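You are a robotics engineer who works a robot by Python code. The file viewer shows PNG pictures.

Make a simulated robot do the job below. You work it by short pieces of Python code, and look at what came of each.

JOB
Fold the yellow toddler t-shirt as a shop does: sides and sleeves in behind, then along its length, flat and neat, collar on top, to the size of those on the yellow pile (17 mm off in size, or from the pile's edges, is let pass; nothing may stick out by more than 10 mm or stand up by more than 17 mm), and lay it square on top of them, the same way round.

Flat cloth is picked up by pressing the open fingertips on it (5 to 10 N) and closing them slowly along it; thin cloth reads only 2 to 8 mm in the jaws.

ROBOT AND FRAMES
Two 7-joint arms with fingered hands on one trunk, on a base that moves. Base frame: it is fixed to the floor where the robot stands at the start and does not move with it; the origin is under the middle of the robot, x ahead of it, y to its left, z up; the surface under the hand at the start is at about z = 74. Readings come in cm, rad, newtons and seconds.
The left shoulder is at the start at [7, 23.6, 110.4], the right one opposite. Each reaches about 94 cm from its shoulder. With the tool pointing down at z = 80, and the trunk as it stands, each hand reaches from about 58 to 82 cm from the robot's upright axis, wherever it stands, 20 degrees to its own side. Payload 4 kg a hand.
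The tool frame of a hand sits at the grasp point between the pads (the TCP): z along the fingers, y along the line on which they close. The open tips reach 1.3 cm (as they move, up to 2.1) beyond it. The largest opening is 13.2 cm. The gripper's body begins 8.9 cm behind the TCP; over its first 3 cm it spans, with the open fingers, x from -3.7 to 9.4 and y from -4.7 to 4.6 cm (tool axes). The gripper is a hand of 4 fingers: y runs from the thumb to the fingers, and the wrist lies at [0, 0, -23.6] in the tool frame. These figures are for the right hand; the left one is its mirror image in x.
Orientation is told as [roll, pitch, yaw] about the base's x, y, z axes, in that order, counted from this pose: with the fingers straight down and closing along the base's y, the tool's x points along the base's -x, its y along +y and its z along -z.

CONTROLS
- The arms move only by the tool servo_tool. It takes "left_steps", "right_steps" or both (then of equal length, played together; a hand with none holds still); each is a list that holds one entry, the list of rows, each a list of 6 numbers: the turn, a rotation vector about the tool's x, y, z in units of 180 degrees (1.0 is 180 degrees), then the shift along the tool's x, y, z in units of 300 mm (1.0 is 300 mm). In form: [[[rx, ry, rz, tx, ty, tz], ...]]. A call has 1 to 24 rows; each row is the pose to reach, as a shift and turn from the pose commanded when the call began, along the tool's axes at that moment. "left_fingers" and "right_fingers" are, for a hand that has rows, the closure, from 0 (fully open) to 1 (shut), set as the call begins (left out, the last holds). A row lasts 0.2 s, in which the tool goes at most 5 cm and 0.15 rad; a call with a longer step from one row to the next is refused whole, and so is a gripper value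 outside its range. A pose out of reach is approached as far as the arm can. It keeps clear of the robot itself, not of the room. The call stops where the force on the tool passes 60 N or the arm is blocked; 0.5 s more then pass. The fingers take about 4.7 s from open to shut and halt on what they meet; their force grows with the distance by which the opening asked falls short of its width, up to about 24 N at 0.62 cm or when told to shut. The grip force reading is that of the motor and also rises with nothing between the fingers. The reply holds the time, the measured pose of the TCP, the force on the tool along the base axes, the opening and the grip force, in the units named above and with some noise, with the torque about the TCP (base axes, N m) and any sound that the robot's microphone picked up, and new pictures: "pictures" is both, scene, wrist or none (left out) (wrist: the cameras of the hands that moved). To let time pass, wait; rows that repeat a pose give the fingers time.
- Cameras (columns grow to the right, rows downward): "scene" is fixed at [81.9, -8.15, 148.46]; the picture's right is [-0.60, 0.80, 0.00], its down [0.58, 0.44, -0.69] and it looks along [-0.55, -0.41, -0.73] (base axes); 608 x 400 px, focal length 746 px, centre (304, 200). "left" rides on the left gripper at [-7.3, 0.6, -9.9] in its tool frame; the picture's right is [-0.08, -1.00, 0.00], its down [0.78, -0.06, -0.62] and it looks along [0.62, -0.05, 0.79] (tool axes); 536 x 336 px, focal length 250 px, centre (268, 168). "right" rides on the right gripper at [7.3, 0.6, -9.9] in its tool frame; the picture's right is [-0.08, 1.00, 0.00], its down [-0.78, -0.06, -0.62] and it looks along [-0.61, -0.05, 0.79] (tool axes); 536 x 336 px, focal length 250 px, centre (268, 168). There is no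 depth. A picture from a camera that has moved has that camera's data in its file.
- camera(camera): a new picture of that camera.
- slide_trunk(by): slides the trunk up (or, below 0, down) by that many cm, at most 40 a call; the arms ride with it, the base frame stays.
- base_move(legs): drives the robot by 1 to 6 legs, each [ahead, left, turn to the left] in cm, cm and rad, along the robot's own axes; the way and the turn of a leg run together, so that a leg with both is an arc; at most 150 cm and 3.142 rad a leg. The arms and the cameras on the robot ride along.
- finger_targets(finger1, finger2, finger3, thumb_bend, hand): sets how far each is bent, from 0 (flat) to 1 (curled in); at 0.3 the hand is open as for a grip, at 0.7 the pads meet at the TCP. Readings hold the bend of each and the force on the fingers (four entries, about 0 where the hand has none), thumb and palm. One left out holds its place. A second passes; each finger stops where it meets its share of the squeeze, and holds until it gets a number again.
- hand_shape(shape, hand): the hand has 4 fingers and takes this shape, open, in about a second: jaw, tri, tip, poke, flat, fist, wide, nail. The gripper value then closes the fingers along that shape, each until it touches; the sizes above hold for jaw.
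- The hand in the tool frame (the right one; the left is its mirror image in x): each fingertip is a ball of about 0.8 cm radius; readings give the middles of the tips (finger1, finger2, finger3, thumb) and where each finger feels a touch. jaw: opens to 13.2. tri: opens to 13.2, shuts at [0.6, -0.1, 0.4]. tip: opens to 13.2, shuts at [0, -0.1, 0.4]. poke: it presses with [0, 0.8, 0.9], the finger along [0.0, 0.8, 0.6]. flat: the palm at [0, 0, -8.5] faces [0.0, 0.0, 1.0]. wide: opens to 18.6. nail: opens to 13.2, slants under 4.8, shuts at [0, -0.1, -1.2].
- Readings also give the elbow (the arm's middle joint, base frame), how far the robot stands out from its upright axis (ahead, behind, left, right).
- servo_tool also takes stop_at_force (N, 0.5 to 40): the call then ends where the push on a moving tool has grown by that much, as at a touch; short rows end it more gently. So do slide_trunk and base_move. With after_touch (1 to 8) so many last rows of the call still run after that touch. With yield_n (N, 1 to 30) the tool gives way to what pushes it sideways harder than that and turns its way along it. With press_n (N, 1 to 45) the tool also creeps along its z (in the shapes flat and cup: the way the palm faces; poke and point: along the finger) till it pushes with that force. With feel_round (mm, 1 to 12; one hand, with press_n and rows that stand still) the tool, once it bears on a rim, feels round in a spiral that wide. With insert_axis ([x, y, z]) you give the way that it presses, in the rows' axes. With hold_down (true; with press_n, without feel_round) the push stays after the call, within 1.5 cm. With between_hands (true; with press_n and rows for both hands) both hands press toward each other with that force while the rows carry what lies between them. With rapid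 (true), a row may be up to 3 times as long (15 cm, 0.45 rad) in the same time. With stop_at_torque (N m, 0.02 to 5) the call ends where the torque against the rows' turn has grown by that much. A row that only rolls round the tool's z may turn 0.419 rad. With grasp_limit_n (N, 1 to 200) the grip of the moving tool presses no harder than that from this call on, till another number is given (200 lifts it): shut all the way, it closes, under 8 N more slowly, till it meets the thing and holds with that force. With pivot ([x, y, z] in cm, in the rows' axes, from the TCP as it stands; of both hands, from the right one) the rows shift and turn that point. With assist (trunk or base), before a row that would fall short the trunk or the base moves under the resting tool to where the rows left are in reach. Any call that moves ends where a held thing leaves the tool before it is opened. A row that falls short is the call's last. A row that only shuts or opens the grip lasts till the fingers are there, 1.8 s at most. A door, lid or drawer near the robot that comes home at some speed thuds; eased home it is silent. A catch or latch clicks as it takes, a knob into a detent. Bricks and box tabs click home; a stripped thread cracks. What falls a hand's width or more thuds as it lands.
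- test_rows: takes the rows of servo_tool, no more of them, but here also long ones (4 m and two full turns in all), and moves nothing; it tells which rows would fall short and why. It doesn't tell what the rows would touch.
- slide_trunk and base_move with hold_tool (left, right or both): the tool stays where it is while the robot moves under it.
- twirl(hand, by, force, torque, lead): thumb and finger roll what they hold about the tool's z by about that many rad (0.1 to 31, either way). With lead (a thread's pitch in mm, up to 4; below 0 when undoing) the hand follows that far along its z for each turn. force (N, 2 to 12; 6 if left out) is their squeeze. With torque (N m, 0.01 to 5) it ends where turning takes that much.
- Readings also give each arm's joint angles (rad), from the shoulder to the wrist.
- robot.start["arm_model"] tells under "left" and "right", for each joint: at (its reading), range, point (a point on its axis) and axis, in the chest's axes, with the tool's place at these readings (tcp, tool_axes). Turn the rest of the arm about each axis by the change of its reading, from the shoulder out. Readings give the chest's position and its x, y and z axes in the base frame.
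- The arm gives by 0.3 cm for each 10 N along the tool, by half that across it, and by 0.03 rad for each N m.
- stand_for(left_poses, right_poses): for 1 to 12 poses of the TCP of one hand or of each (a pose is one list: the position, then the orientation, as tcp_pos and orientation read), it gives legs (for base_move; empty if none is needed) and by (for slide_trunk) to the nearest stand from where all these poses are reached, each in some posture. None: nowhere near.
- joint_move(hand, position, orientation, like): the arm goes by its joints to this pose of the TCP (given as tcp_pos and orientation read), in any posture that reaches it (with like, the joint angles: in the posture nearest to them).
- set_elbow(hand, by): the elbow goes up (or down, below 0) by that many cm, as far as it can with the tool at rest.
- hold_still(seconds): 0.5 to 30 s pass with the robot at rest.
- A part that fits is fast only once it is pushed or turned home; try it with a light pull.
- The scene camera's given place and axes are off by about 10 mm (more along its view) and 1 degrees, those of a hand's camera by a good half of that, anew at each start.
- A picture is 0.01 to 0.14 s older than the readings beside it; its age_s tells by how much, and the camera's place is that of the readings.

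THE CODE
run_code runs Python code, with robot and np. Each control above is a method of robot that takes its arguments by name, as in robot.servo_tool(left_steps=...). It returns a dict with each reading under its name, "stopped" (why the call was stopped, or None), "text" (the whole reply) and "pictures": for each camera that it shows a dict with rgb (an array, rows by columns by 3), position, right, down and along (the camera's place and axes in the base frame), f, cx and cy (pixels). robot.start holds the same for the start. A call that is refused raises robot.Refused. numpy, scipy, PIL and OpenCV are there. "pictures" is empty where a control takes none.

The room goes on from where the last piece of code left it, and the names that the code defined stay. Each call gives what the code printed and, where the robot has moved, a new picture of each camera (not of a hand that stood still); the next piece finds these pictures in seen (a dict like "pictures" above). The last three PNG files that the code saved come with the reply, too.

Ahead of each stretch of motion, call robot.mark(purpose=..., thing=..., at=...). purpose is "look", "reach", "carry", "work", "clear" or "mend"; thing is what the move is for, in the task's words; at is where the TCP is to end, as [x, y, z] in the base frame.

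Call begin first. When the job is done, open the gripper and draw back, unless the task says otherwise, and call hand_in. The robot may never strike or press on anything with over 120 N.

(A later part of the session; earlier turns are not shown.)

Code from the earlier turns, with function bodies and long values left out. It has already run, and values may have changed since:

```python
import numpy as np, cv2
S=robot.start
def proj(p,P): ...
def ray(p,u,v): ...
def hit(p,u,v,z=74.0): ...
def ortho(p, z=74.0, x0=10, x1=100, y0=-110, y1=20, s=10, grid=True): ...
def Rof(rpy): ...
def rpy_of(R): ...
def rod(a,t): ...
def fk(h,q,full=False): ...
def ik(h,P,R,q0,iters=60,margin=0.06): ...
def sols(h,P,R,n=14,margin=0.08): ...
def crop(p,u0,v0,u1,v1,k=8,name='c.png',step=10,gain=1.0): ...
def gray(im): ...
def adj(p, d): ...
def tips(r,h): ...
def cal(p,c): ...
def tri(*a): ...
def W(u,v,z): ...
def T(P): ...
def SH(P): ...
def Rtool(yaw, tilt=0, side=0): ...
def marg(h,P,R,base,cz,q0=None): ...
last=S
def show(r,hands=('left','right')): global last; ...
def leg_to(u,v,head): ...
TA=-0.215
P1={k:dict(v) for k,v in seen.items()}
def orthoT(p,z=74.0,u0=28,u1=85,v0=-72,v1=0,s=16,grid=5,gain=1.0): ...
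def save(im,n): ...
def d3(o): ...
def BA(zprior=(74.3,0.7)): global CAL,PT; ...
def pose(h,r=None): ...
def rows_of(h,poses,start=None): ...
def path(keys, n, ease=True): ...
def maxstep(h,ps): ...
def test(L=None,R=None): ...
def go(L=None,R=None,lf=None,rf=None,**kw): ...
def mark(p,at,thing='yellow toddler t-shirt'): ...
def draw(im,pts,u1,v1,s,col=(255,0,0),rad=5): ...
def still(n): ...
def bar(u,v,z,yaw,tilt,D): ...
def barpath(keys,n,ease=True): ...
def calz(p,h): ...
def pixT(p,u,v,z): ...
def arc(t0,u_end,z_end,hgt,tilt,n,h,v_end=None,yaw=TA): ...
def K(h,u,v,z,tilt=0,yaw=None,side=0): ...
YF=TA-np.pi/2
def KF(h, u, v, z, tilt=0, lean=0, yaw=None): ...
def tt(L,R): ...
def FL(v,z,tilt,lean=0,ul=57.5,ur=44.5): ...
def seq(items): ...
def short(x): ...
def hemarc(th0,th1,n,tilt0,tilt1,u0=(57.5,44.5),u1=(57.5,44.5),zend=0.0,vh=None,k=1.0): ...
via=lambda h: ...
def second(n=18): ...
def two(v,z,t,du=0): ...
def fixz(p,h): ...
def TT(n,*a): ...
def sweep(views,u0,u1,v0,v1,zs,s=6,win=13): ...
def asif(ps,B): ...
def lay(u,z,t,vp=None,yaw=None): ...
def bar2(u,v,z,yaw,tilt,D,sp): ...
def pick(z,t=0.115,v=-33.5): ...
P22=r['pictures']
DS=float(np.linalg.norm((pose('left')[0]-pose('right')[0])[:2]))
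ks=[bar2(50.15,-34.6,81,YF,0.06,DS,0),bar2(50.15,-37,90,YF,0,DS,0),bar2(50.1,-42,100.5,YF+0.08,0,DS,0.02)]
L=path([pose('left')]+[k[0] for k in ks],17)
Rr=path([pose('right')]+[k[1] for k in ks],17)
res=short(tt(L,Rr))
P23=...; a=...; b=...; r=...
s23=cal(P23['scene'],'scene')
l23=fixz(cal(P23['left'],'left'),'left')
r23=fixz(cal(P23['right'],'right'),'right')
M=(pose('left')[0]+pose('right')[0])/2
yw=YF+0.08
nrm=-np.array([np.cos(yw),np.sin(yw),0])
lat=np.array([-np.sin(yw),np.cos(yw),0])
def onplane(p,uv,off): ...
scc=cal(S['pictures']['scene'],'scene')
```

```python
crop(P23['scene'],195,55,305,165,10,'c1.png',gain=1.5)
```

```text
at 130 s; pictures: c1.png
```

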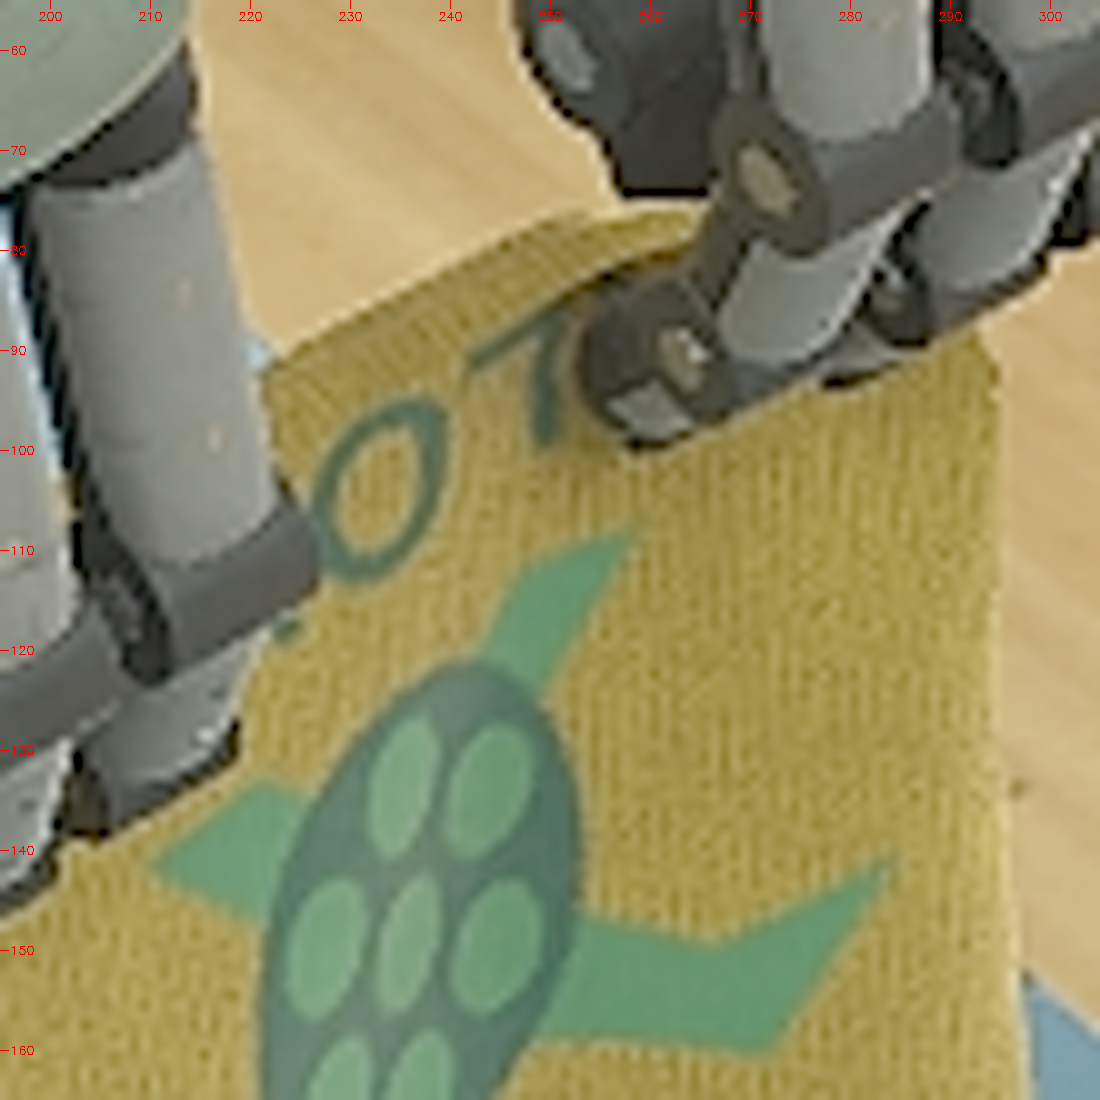

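```python
print('near hem',T(hit(r23,225,2,81.3)),'near shoulder',T(hit(r23,279,34,80.5)))
bx=last['robot x, y, heading']; hd=bx[2]; tgt=T(np.array([bx[0],bx[1],0])+37*np.array([np.cos(hd),np.sin(hd),0])); print(tgt)
K0=np.array([50.1,-42,100.5,YF+0.08,0,0.02]); K1=np.array([tgt[0],tgt[1],104,hd,-0.08,0.06])
ps=[]
for i in range(1,19):
    a=i/18; a=0.5*a+0.5*(0.5-0.5*np.cos(np.pi*a)); k=K0+(K1-K0)*a; k[0]+=3*np.sin(np.pi*a)
    ps.append(bar2(k[0],k[1],k[2],k[3],k[4],DS,k[5]))
L=[p[0] for p in ps]; Rr=[p[1] for p in ps]
res=short(tt(L,Rr)); print(res,maxstep('left',L))
if res=='ok':
    r=go(L=L,R=Rr,pictures='wrist'); P24=r['pictures']
    a=crop(P24['left'],170,0,390,336,3,'c1.png',gain=1.4); b=crop(P24['right'],150,0,370,336,3,'c1.png',gain=1.5); save(np.hstack([a,b]),'c1.png')
```

```text
near hem [ 39.282 -46.649  81.3  ] near shoulder [ 42.157 -41.458  80.5  ]
[ 40.226 -50.109   0.   ]
ok (np.float64(1.5436146045597716), 0.09450612100873243)
t 137.2 stopped None base [-5.7, -43.71, -0.383] chest z 118.28
  left T [ 41.26 -43.75 103.61] rpy [0.082, 0.059, 1.19] F [0.2, 0.0, 0.0] w 0.35 gf 1.0 ff [0.0, 0.0, 0.0, 0.0, 0.0, 0.1]
     q [2.283, 0.469, -1.792, 2.194, -1.189, 0.641, 0.216] elbow [ 41. -13. 139.]
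  right T [ 39.16 -56.52 104.35] rpy [0.08, -0.054, 1.187] F [0.4, -0.1, -0.1] w 0.0 gf 0.4 ff [0.0, 0.0, 0.1, 0.0, 0.0, 0.0]
     q [2.386, 0.469, -1.89, 2.204, -1.101, 0.684, 0.222] elbow [ 27. -85. 141.]
at 137 s; pictures: scene, right, left, c1.png
```

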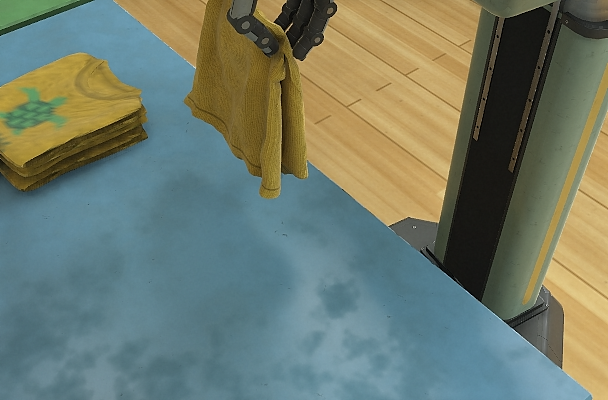

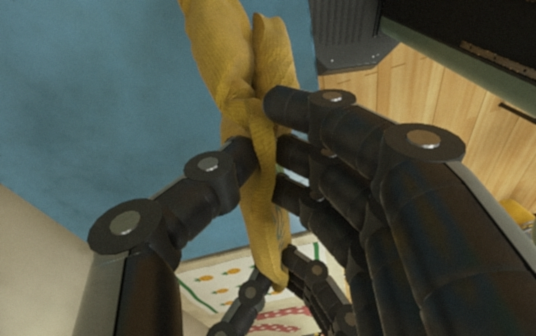

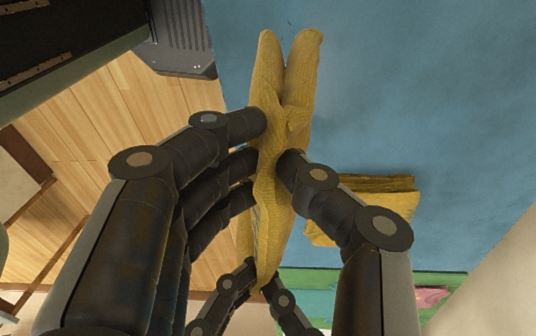

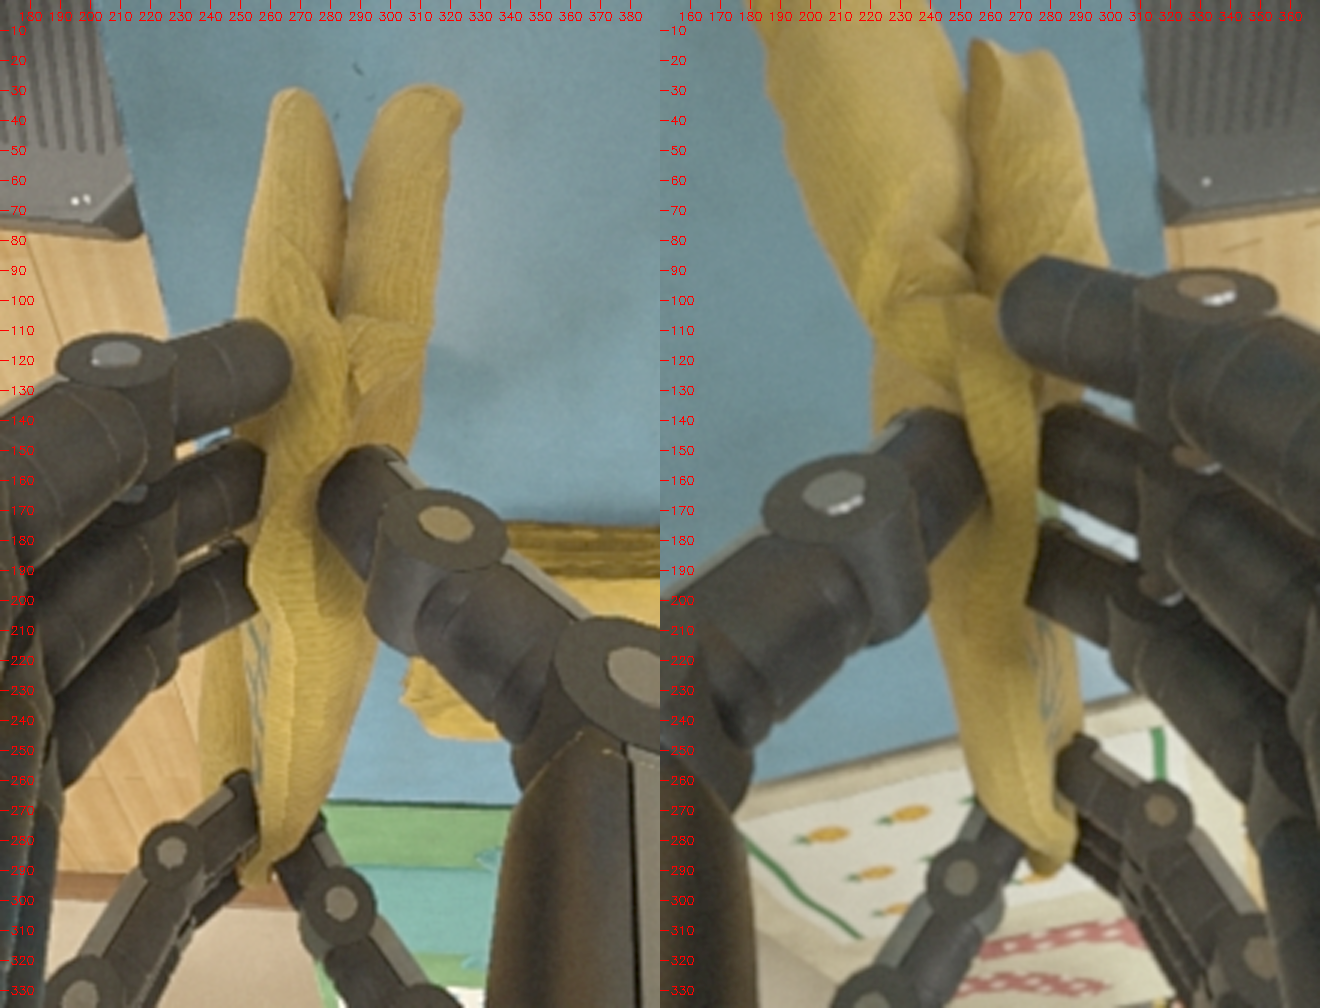

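```python
P24={k:dict(v) for k,v in seen.items()}
s24=cal(P24['scene'],'scene'); l24=fixz(cal(P24['left'],'left'),'left'); r24=fixz(cal(P24['right'],'right'),'right')
crop(P24['scene'],160,0,350,215,6,'c1.png',gain=1.5)
M=(pose('left')[0]+pose('right')[0])/2; fw=np.array([np.cos(hd),np.sin(hd),0]); lat=np.array([-np.sin(hd),np.cos(hd),0])
def rel(X): return np.array([(X-M)@fw,(X-M)@lat,X[2]-M[2]]).round(1)
print('left hem',rel(tri((s24,(272,198)),(l24,(312,29)))[0]),'left shoulder',rel(tri((s24,(303,179)),(l24,(267,30)))[0]))
for z in (-18.5,-19.5): print('right hem',z,rel(hit(s24,183.5,101,M[2]+z)),'right shoulder',rel(hit(r24,256,13,M[2]+z)))
```

```text
left hem [  3.1   8.6 -20.6] left shoulder [ -1.6   8.1 -20.1]
right hem -18.5 [  5.7 -11.4 -18.5] right shoulder [ -0.4  -9.2 -18.5]
right hem -19.5 [  5.3 -12.6 -19.5] right shoulder [ -0.5  -9.  -19.5]
at 137 s; pictures: c1.png
```

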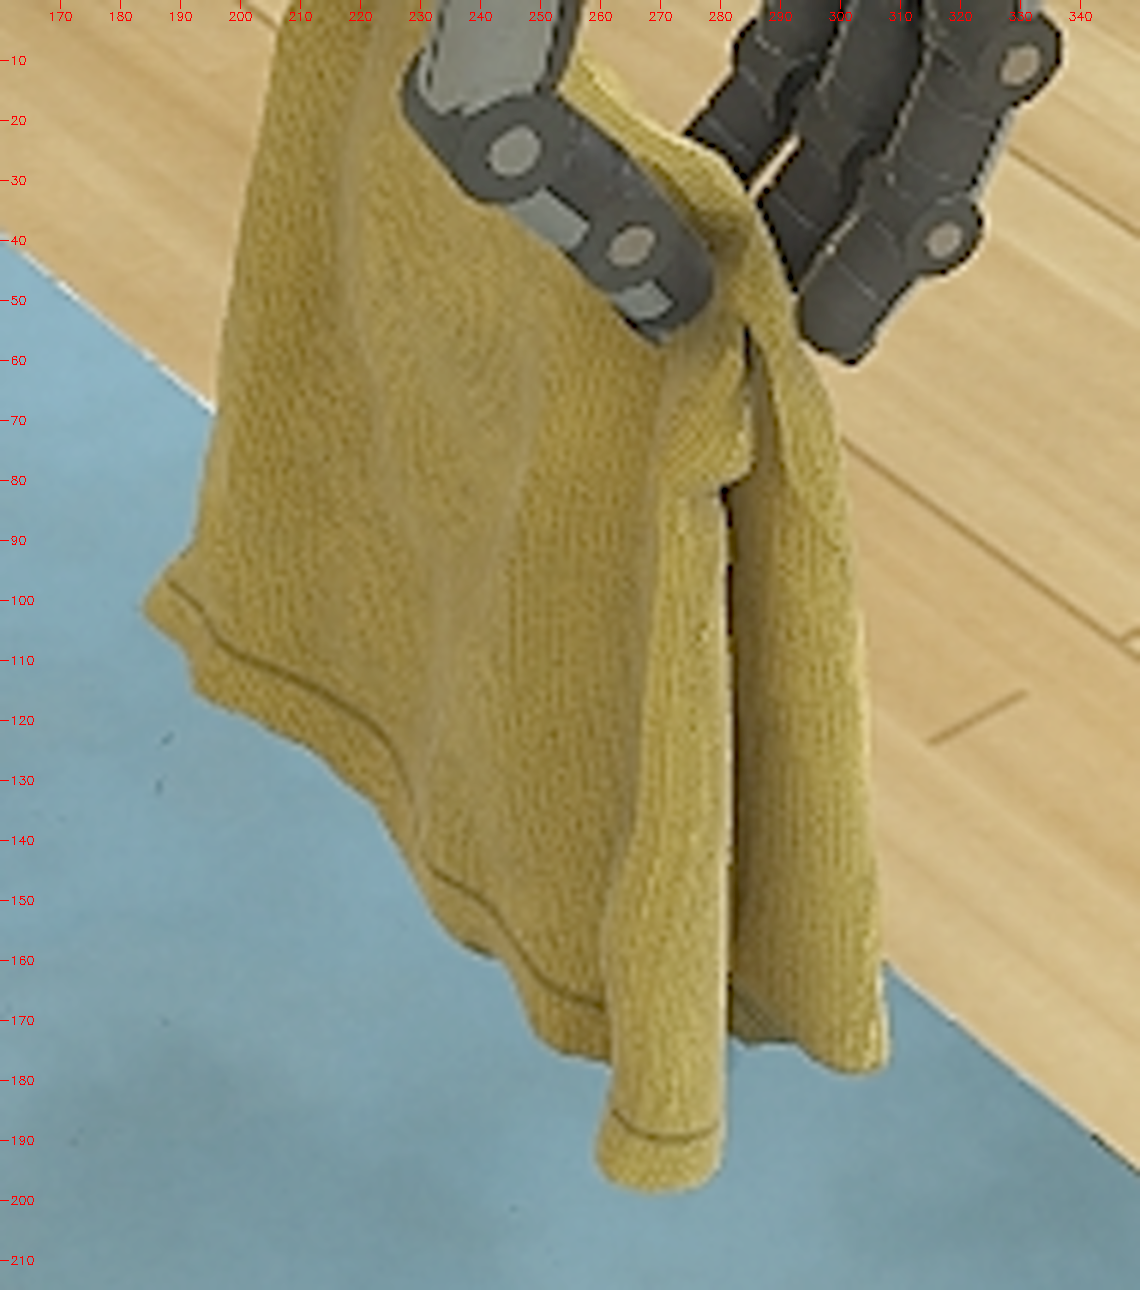

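```python
r=show(robot.base_move(legs=[leg_to(6.0,-80,TA-0.02)]))
```

```text
t 142.6 stopped None base [-11.21, -79.18, -0.23] chest z 118.28
  left T [ 43.11 -74.3  103.6 ] rpy [0.082, 0.059, 1.341] F [0.6, 0.0, 0.0] w 0.35 gf 0.8 ff [0.1, 0.0, 0.0, 0.0, 0.1, 0.0]
     q [2.283, 0.468, -1.792, 2.194, -1.189, 0.641, 0.216] elbow [ 39. -44. 139.]
  right T [ 43.   -87.2  104.34] rpy [0.077, -0.061, 1.337] F [0.2, 0.3, 0.0] w 0.0 gf 0.6 ff [0.0, 0.0, 0.1, 0.0, 0.1, 0.1]
     q [2.384, 0.475, -1.888, 2.208, -1.098, 0.679, 0.225] elbow [  35. -117.  141.]
at 143 s; pictures: scene, right, left
```

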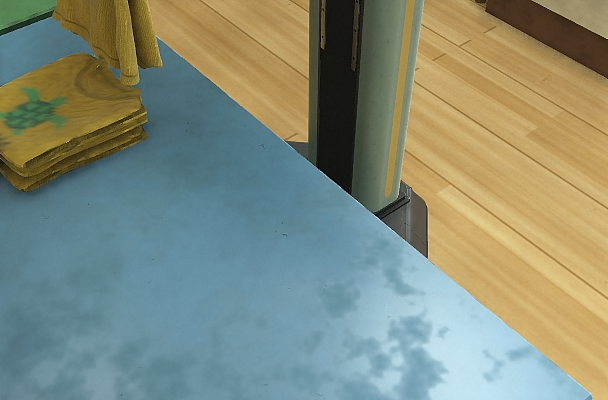

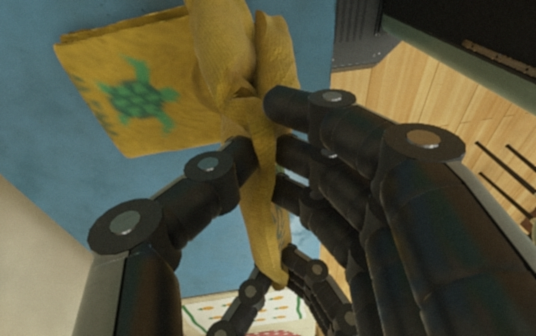

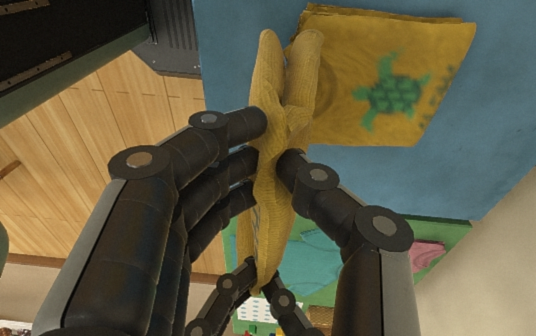

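```python
print(last['time_s'])
P25={k:dict(v) for k,v in seen.items()}
s25=cal(P25['scene'],'scene'); l25=fixz(cal(P25['left'],'left'),'left'); r25=fixz(cal(P25['right'],'right'),'right')
save(np.hstack([orthoT(l25,79.5,38,70,-94,-66,24,gain=1.3),orthoT(r25,79.5,38,70,-94,-66,24,gain=1.3)]),'c1.png')
crop(P25['left'],280,0,490,165,7,'c2.png',gain=1.5); crop(P25['right'],40,0,250,170,7,'c3.png',gain=1.5)
```

```text
142.6
at 143 s; pictures: c1.png, c2.png, c3.png
```

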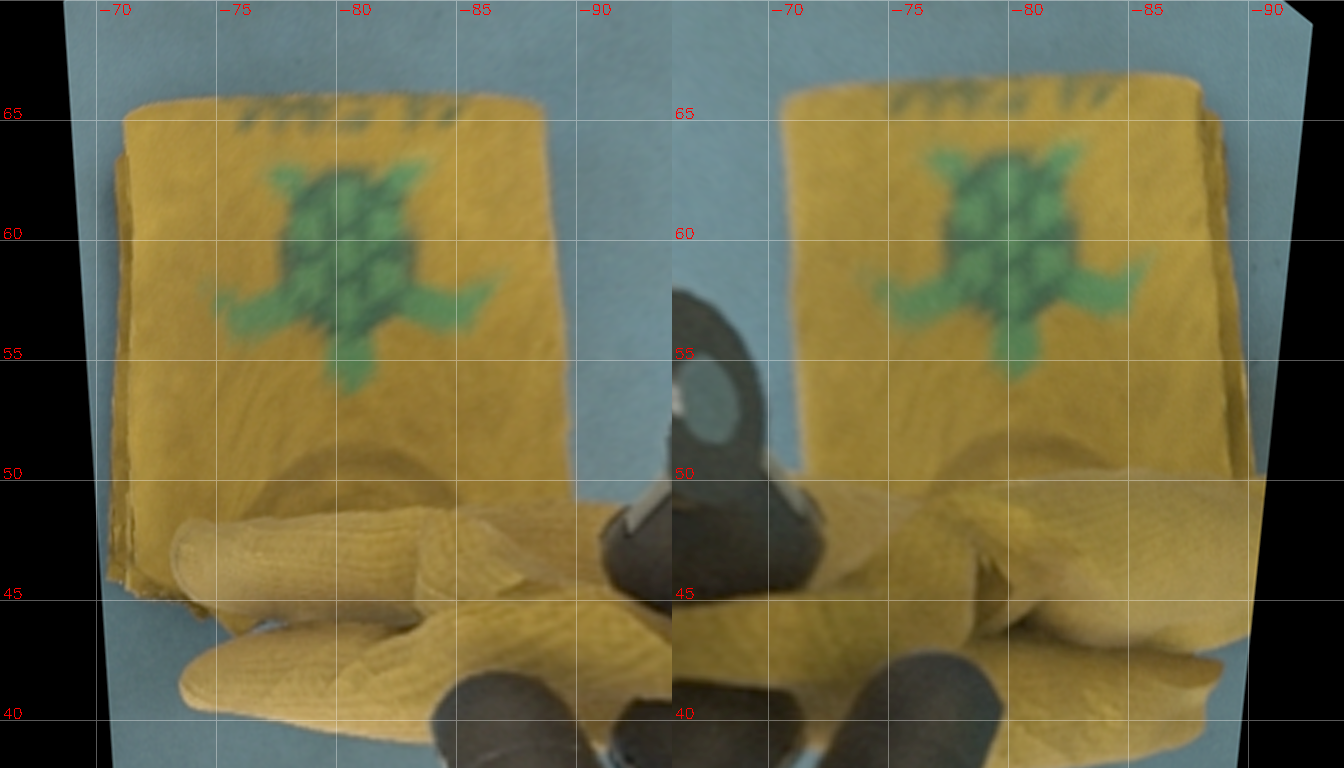

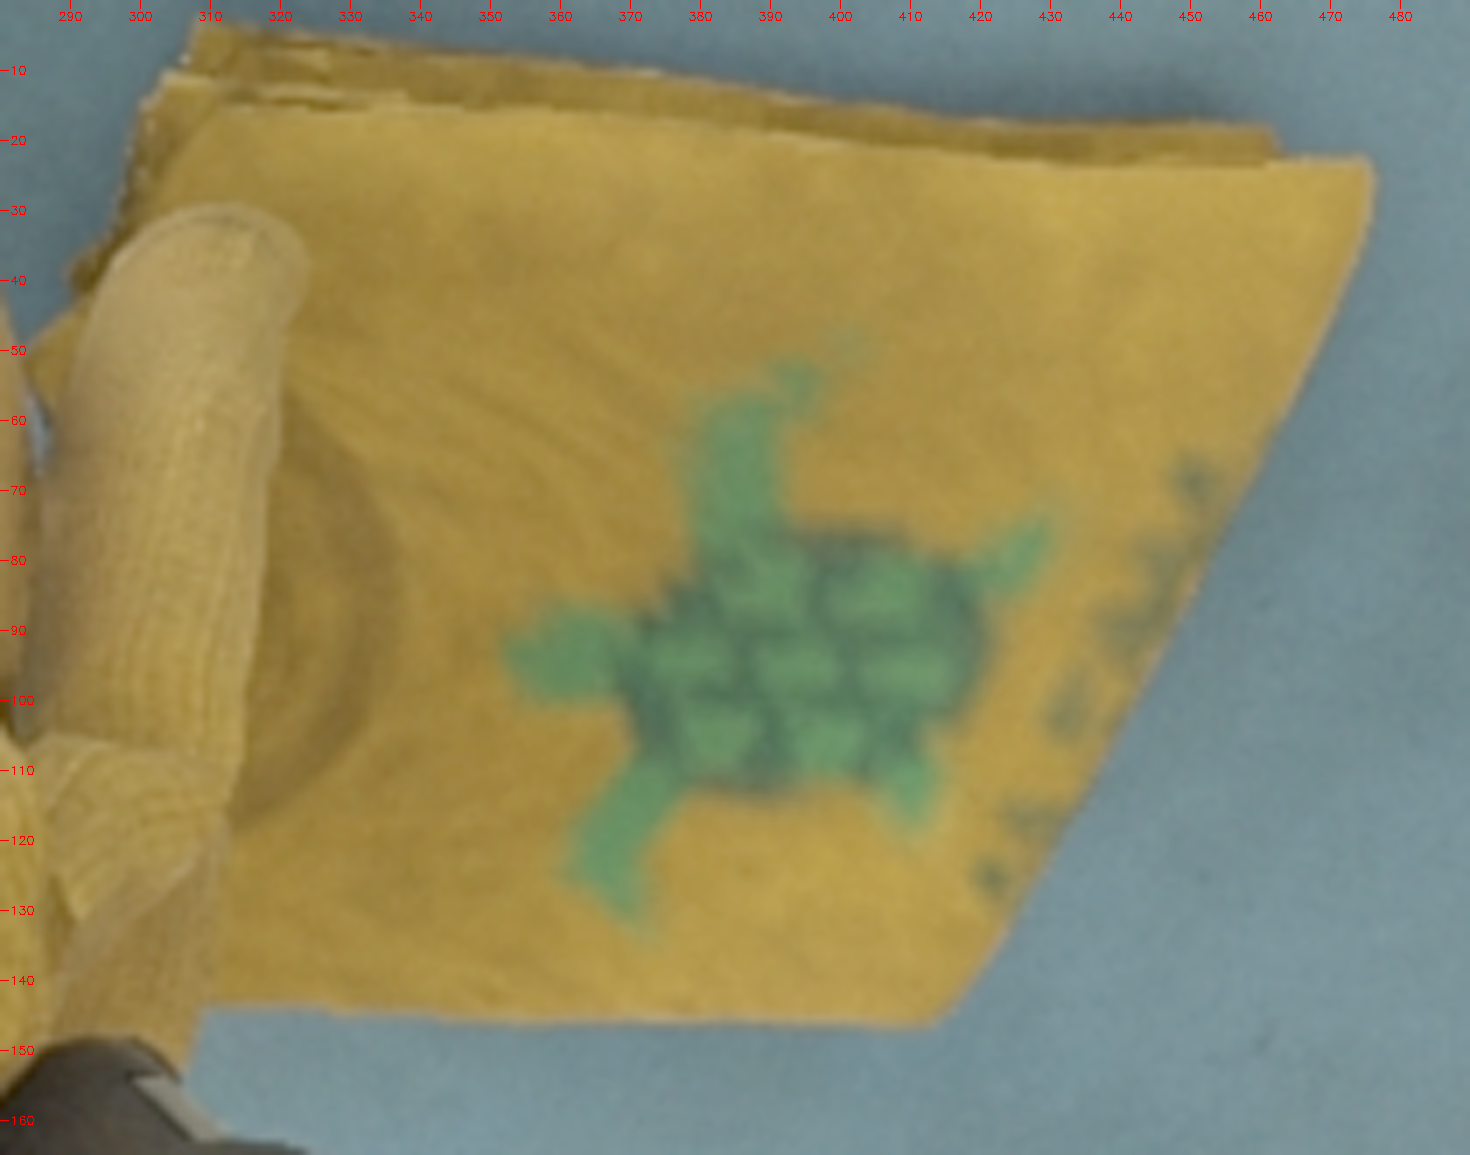

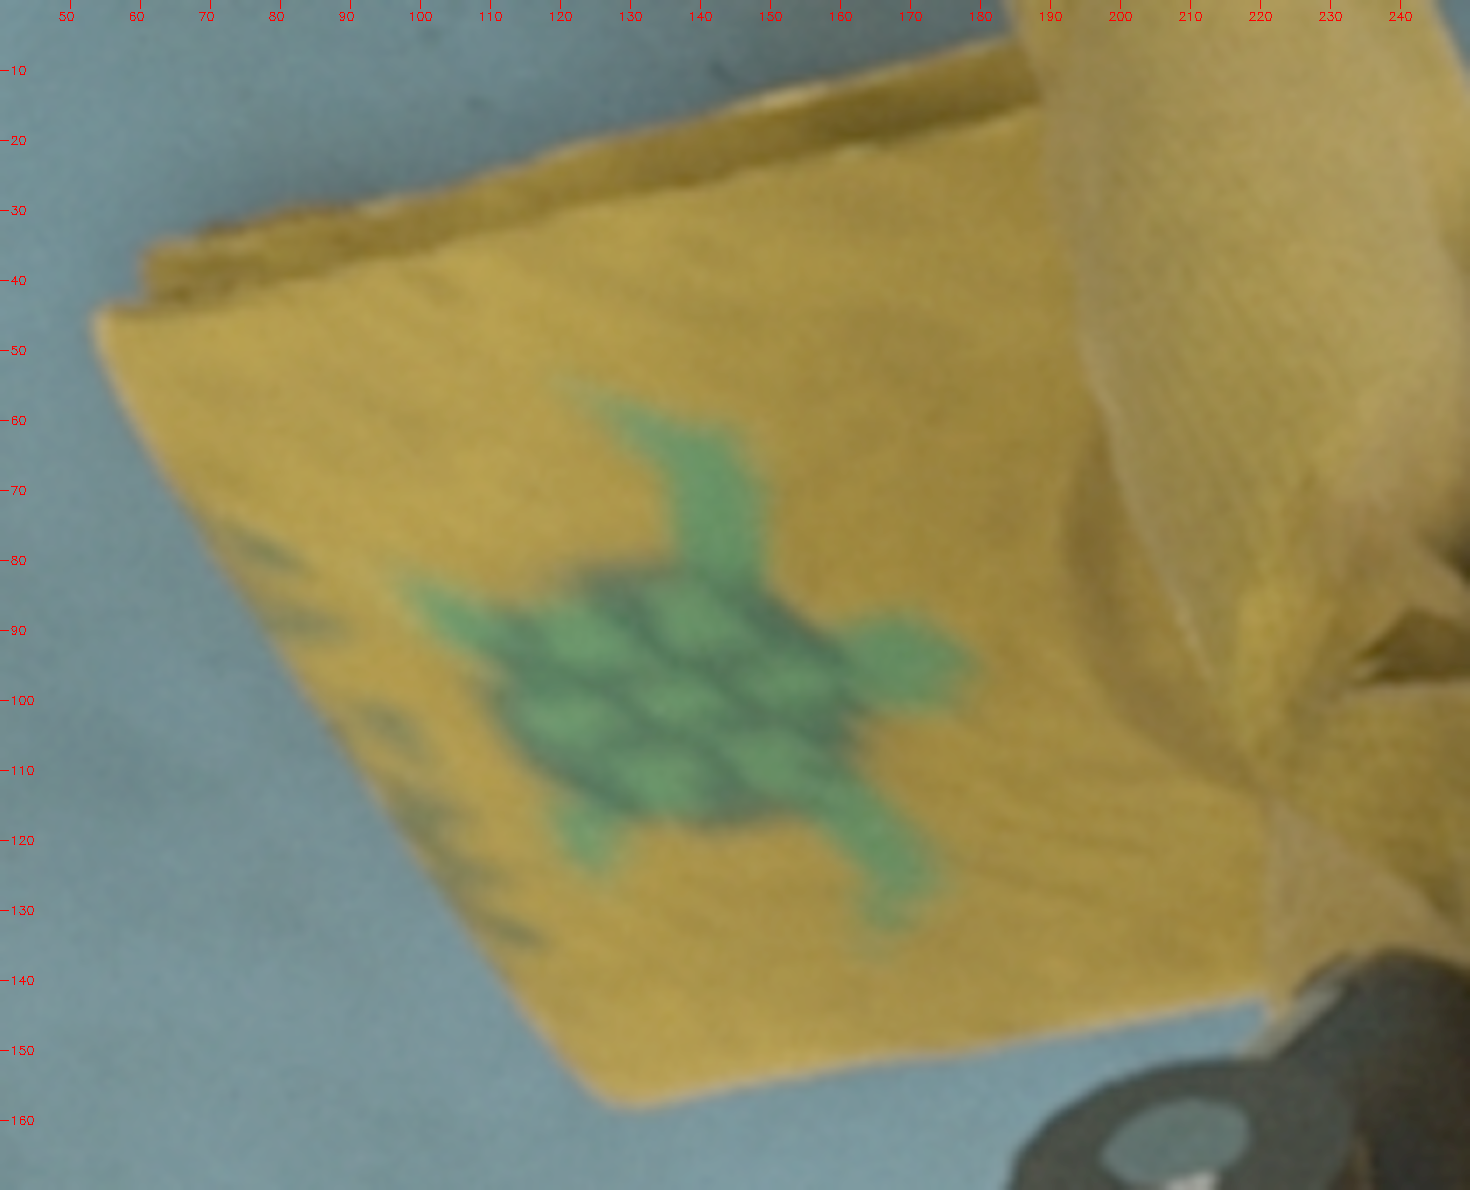

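```python
ps={c:robot.camera(camera=c) for c in ['scene','left','right']}
print({c:list(ps[c].keys()) for c in ps})
```

```text
{'scene': ['stopped', 'text', 'taken', 'pictures'], 'left': ['stopped', 'text', 'taken', 'pictures'], 'right': ['stopped', 'text', 'taken', 'pictures']}
at 144 s; pictures: none, as the robot has not moved
```

```python
pp={c:ps[c]['pictures'][c] for c in ps}
for c in pp:
    im=cv2.resize(pp[c]['rgb'],None,fx=2,fy=2,interpolation=cv2.INTER_CUBIC); save(im,c+'_now.png')
print(last['text'])
```

```text
time_s: 142.6
left_tcp_pos: [26.27, -81.79, 103.6]
left_orientation: [0.082, 0.059, 1.341]
left_force: [0.6, 0.0, 0.0]
left_moment: [-0.02, 0.1, 0.0]
left_width: 0.35
left_gripper_force: 0.8
left_shape: jaw
left_bend: [0.71, 0.71, 0.71, 0.66]
left_finger forces: [0.1, 0.0, 0.0, 0.0, 0.1, 0.0]
left_fingertips: [[-2.31, 0.56, 0.57], [-0.01, 0.56, 0.61], [2.34, 0.52, 0.51], [-0.06, -1.68, 0.42]]
left_joint angles: [2.283, 0.468, -1.792, 2.194, -1.189, 0.641, 0.216]
left_elbow: [28.4, -50.89, 138.89]
right_tcp_pos: [23.41, -94.37, 104.34]
right_orientation: [0.077, -0.061, 1.337]
right_force: [0.2, 0.3, 0.0]
right_moment: [-0.04, 0.03, 0.01]
right_width: 0.0
right_gripper_force: 0.6
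right_shape: jaw
right_bend: [0.72, 0.71, 0.73, 0.66]
right_finger forces: [0.0, 0.0, 0.1, 0.0, 0.1, 0.1]
right_fingertips: [[2.3, 0.31, 0.45], [0.01, 0.49, 0.64], [-2.31, 0.03, 0.56], [-0.01, -1.65, 0.37]]
right_joint angles: [2.384, 0.475, -1.888, 2.208, -1.098, 0.679, 0.225]
right_elbow: [9.7, -121.82, 141.13]
trunk travel left (down, up): [-66.2, 27.8]
robot x, y, heading: [-11.21, -79.18, -0.23]
stands out: [44.0, 29.0, 43.0, 44.0]
chest position: [-10.68, -79.42, 118.28]
chest axes: [[0.9739, -0.2269, -0.0031], [0.2269, 0.9739, 0.0007], [0.0029, -0.0014, 1.0]]
at 144 s; pictures: scene_now.png, left_now.png, right_now.png
```

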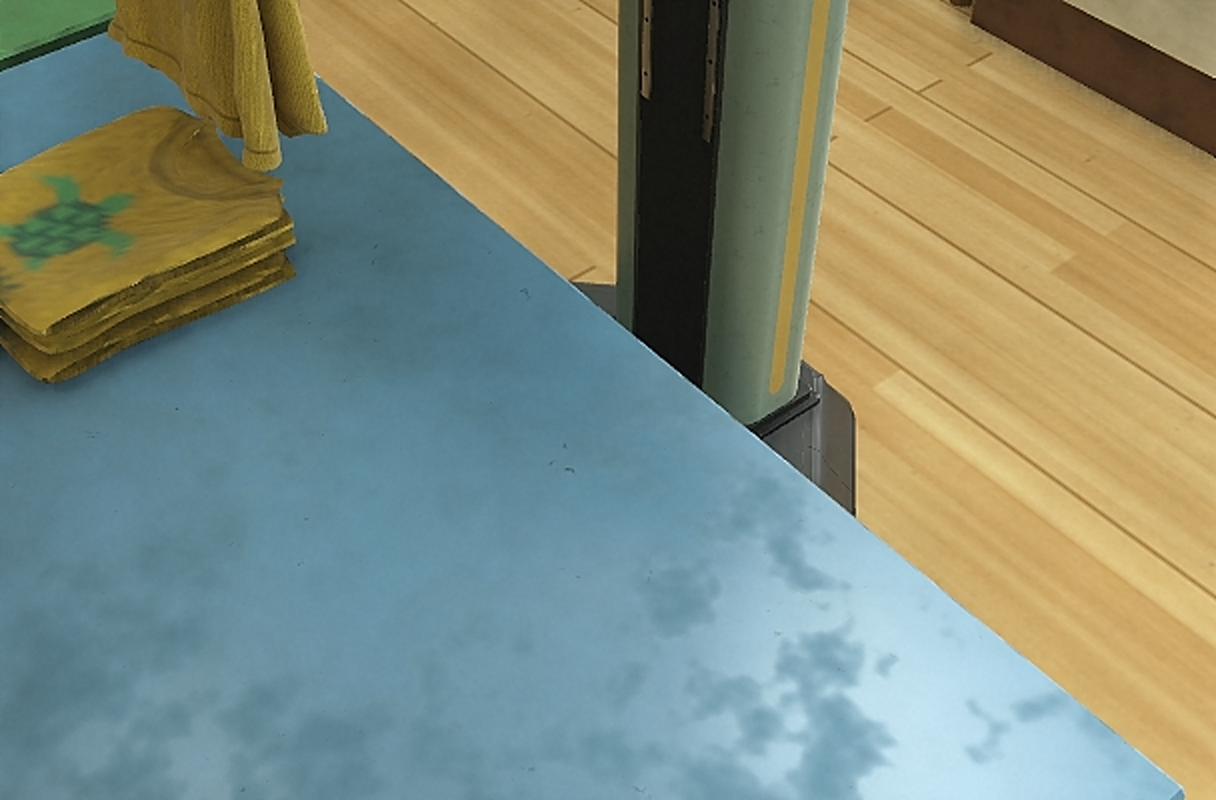

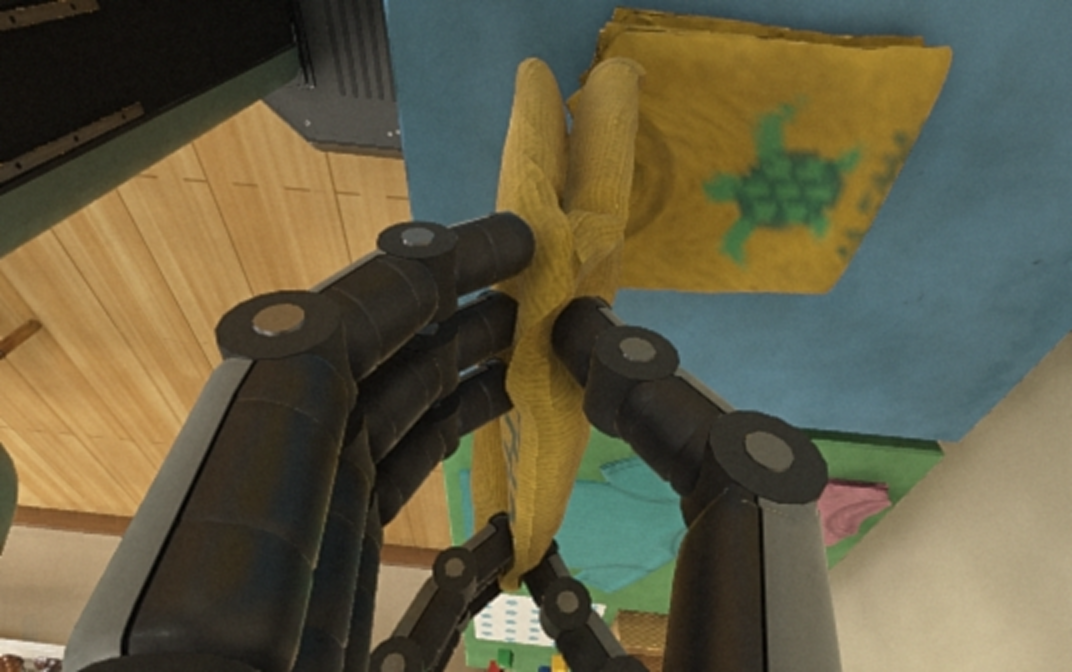

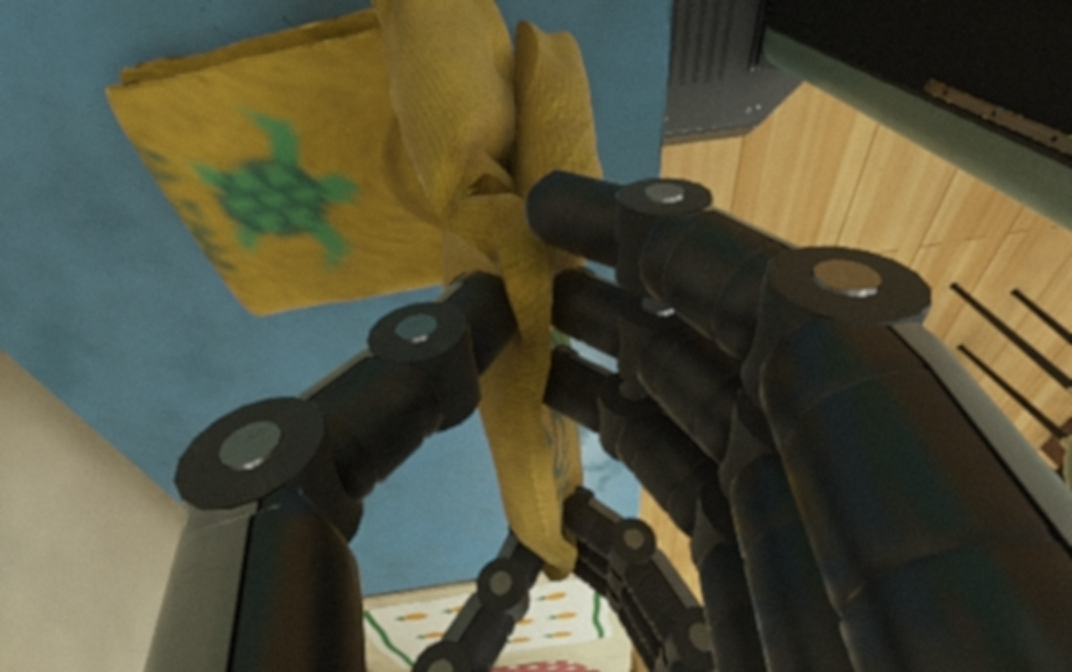

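```python
YH=TA-0.015
def keys2(ks,yaw=None):
    yaw=YH if yaw is None else yaw
    Ls=[pose('left')];Rs=[pose('right')]
    for (u,v,z,t,sp) in ks:
        a,b=bar2(u,v,z,yaw,t,DS,sp); Ls.append(a); Rs.append(b)
    return Ls,Rs
Ls,Rs=keys2([(41.0,-80.5,102.5,-0.14,0.06),(40.3,-80.4,98.2,-0.2,0.06)])
L=path(Ls,9);R=path(Rs,9)
print(short(tt(L,R)),maxstep('left',L),maxstep('right',R))
mark('carry',W(61.5,-79.7,84.5))
r=go(L=L,R=R,pictures='both')
P26=r['pictures']
```

```text
ok (np.float64(0.8625766461442059), 0.0190242842785999) (np.float64(0.8740737824888312), 0.01998729549222949)
t 146.6 stopped None base [-11.21, -79.19, -0.23] chest z 118.27
  left T [ 40.47 -73.8   97.79] rpy [0.2, 0.059, 1.356] F [0.1, 0.0, 0.1] w 0.35 gf 1.3 ff [0.1, 0.0, 0.1, 0.0, 0.1, 0.0]
     q [2.14, 0.475, -1.836, 2.238, -1.143, 0.576, 0.251] elbow [ 41. -43. 135.]
  right T [ 40.18 -86.78  98.52] rpy [0.199, -0.061, 1.332] F [0.5, 0.4, -0.1] w 0.0 gf 0.2 ff [0.1, 0.0, 0.0, 0.0, 0.1, 0.1]
     q [2.236, 0.461, -1.918, 2.248, -1.047, 0.613, 0.269] elbow [  39. -117.  137.]
at 147 s; pictures: scene, right, left
```

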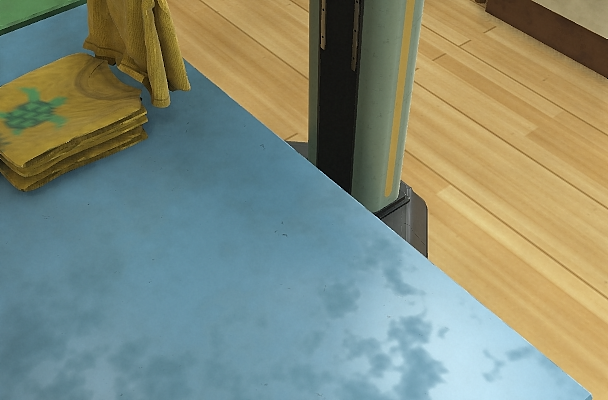

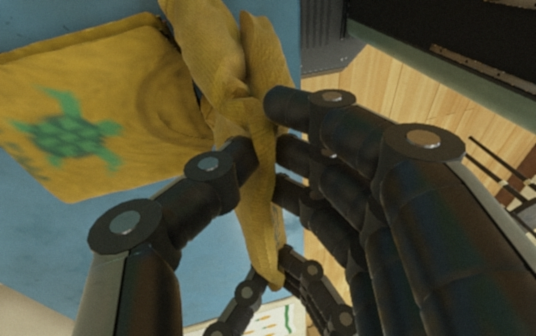

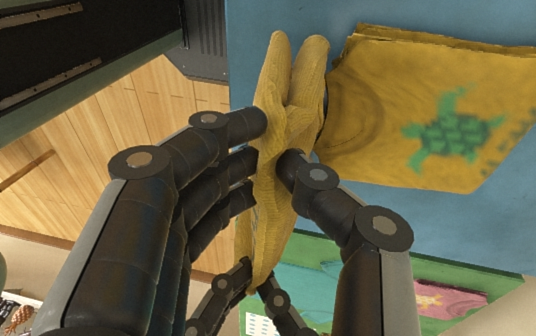

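```python
crop(P26['scene'],0,0,220,200,5,'a.png',gain=1.2)
crop(P26['right'],100,0,340,200,5,'b.png',gain=1.3)
crop(P26['left'],220,0,460,200,5,'c.png',gain=1.2)
```

```text
at 147 s; pictures: a.png, b.png, c.png
```

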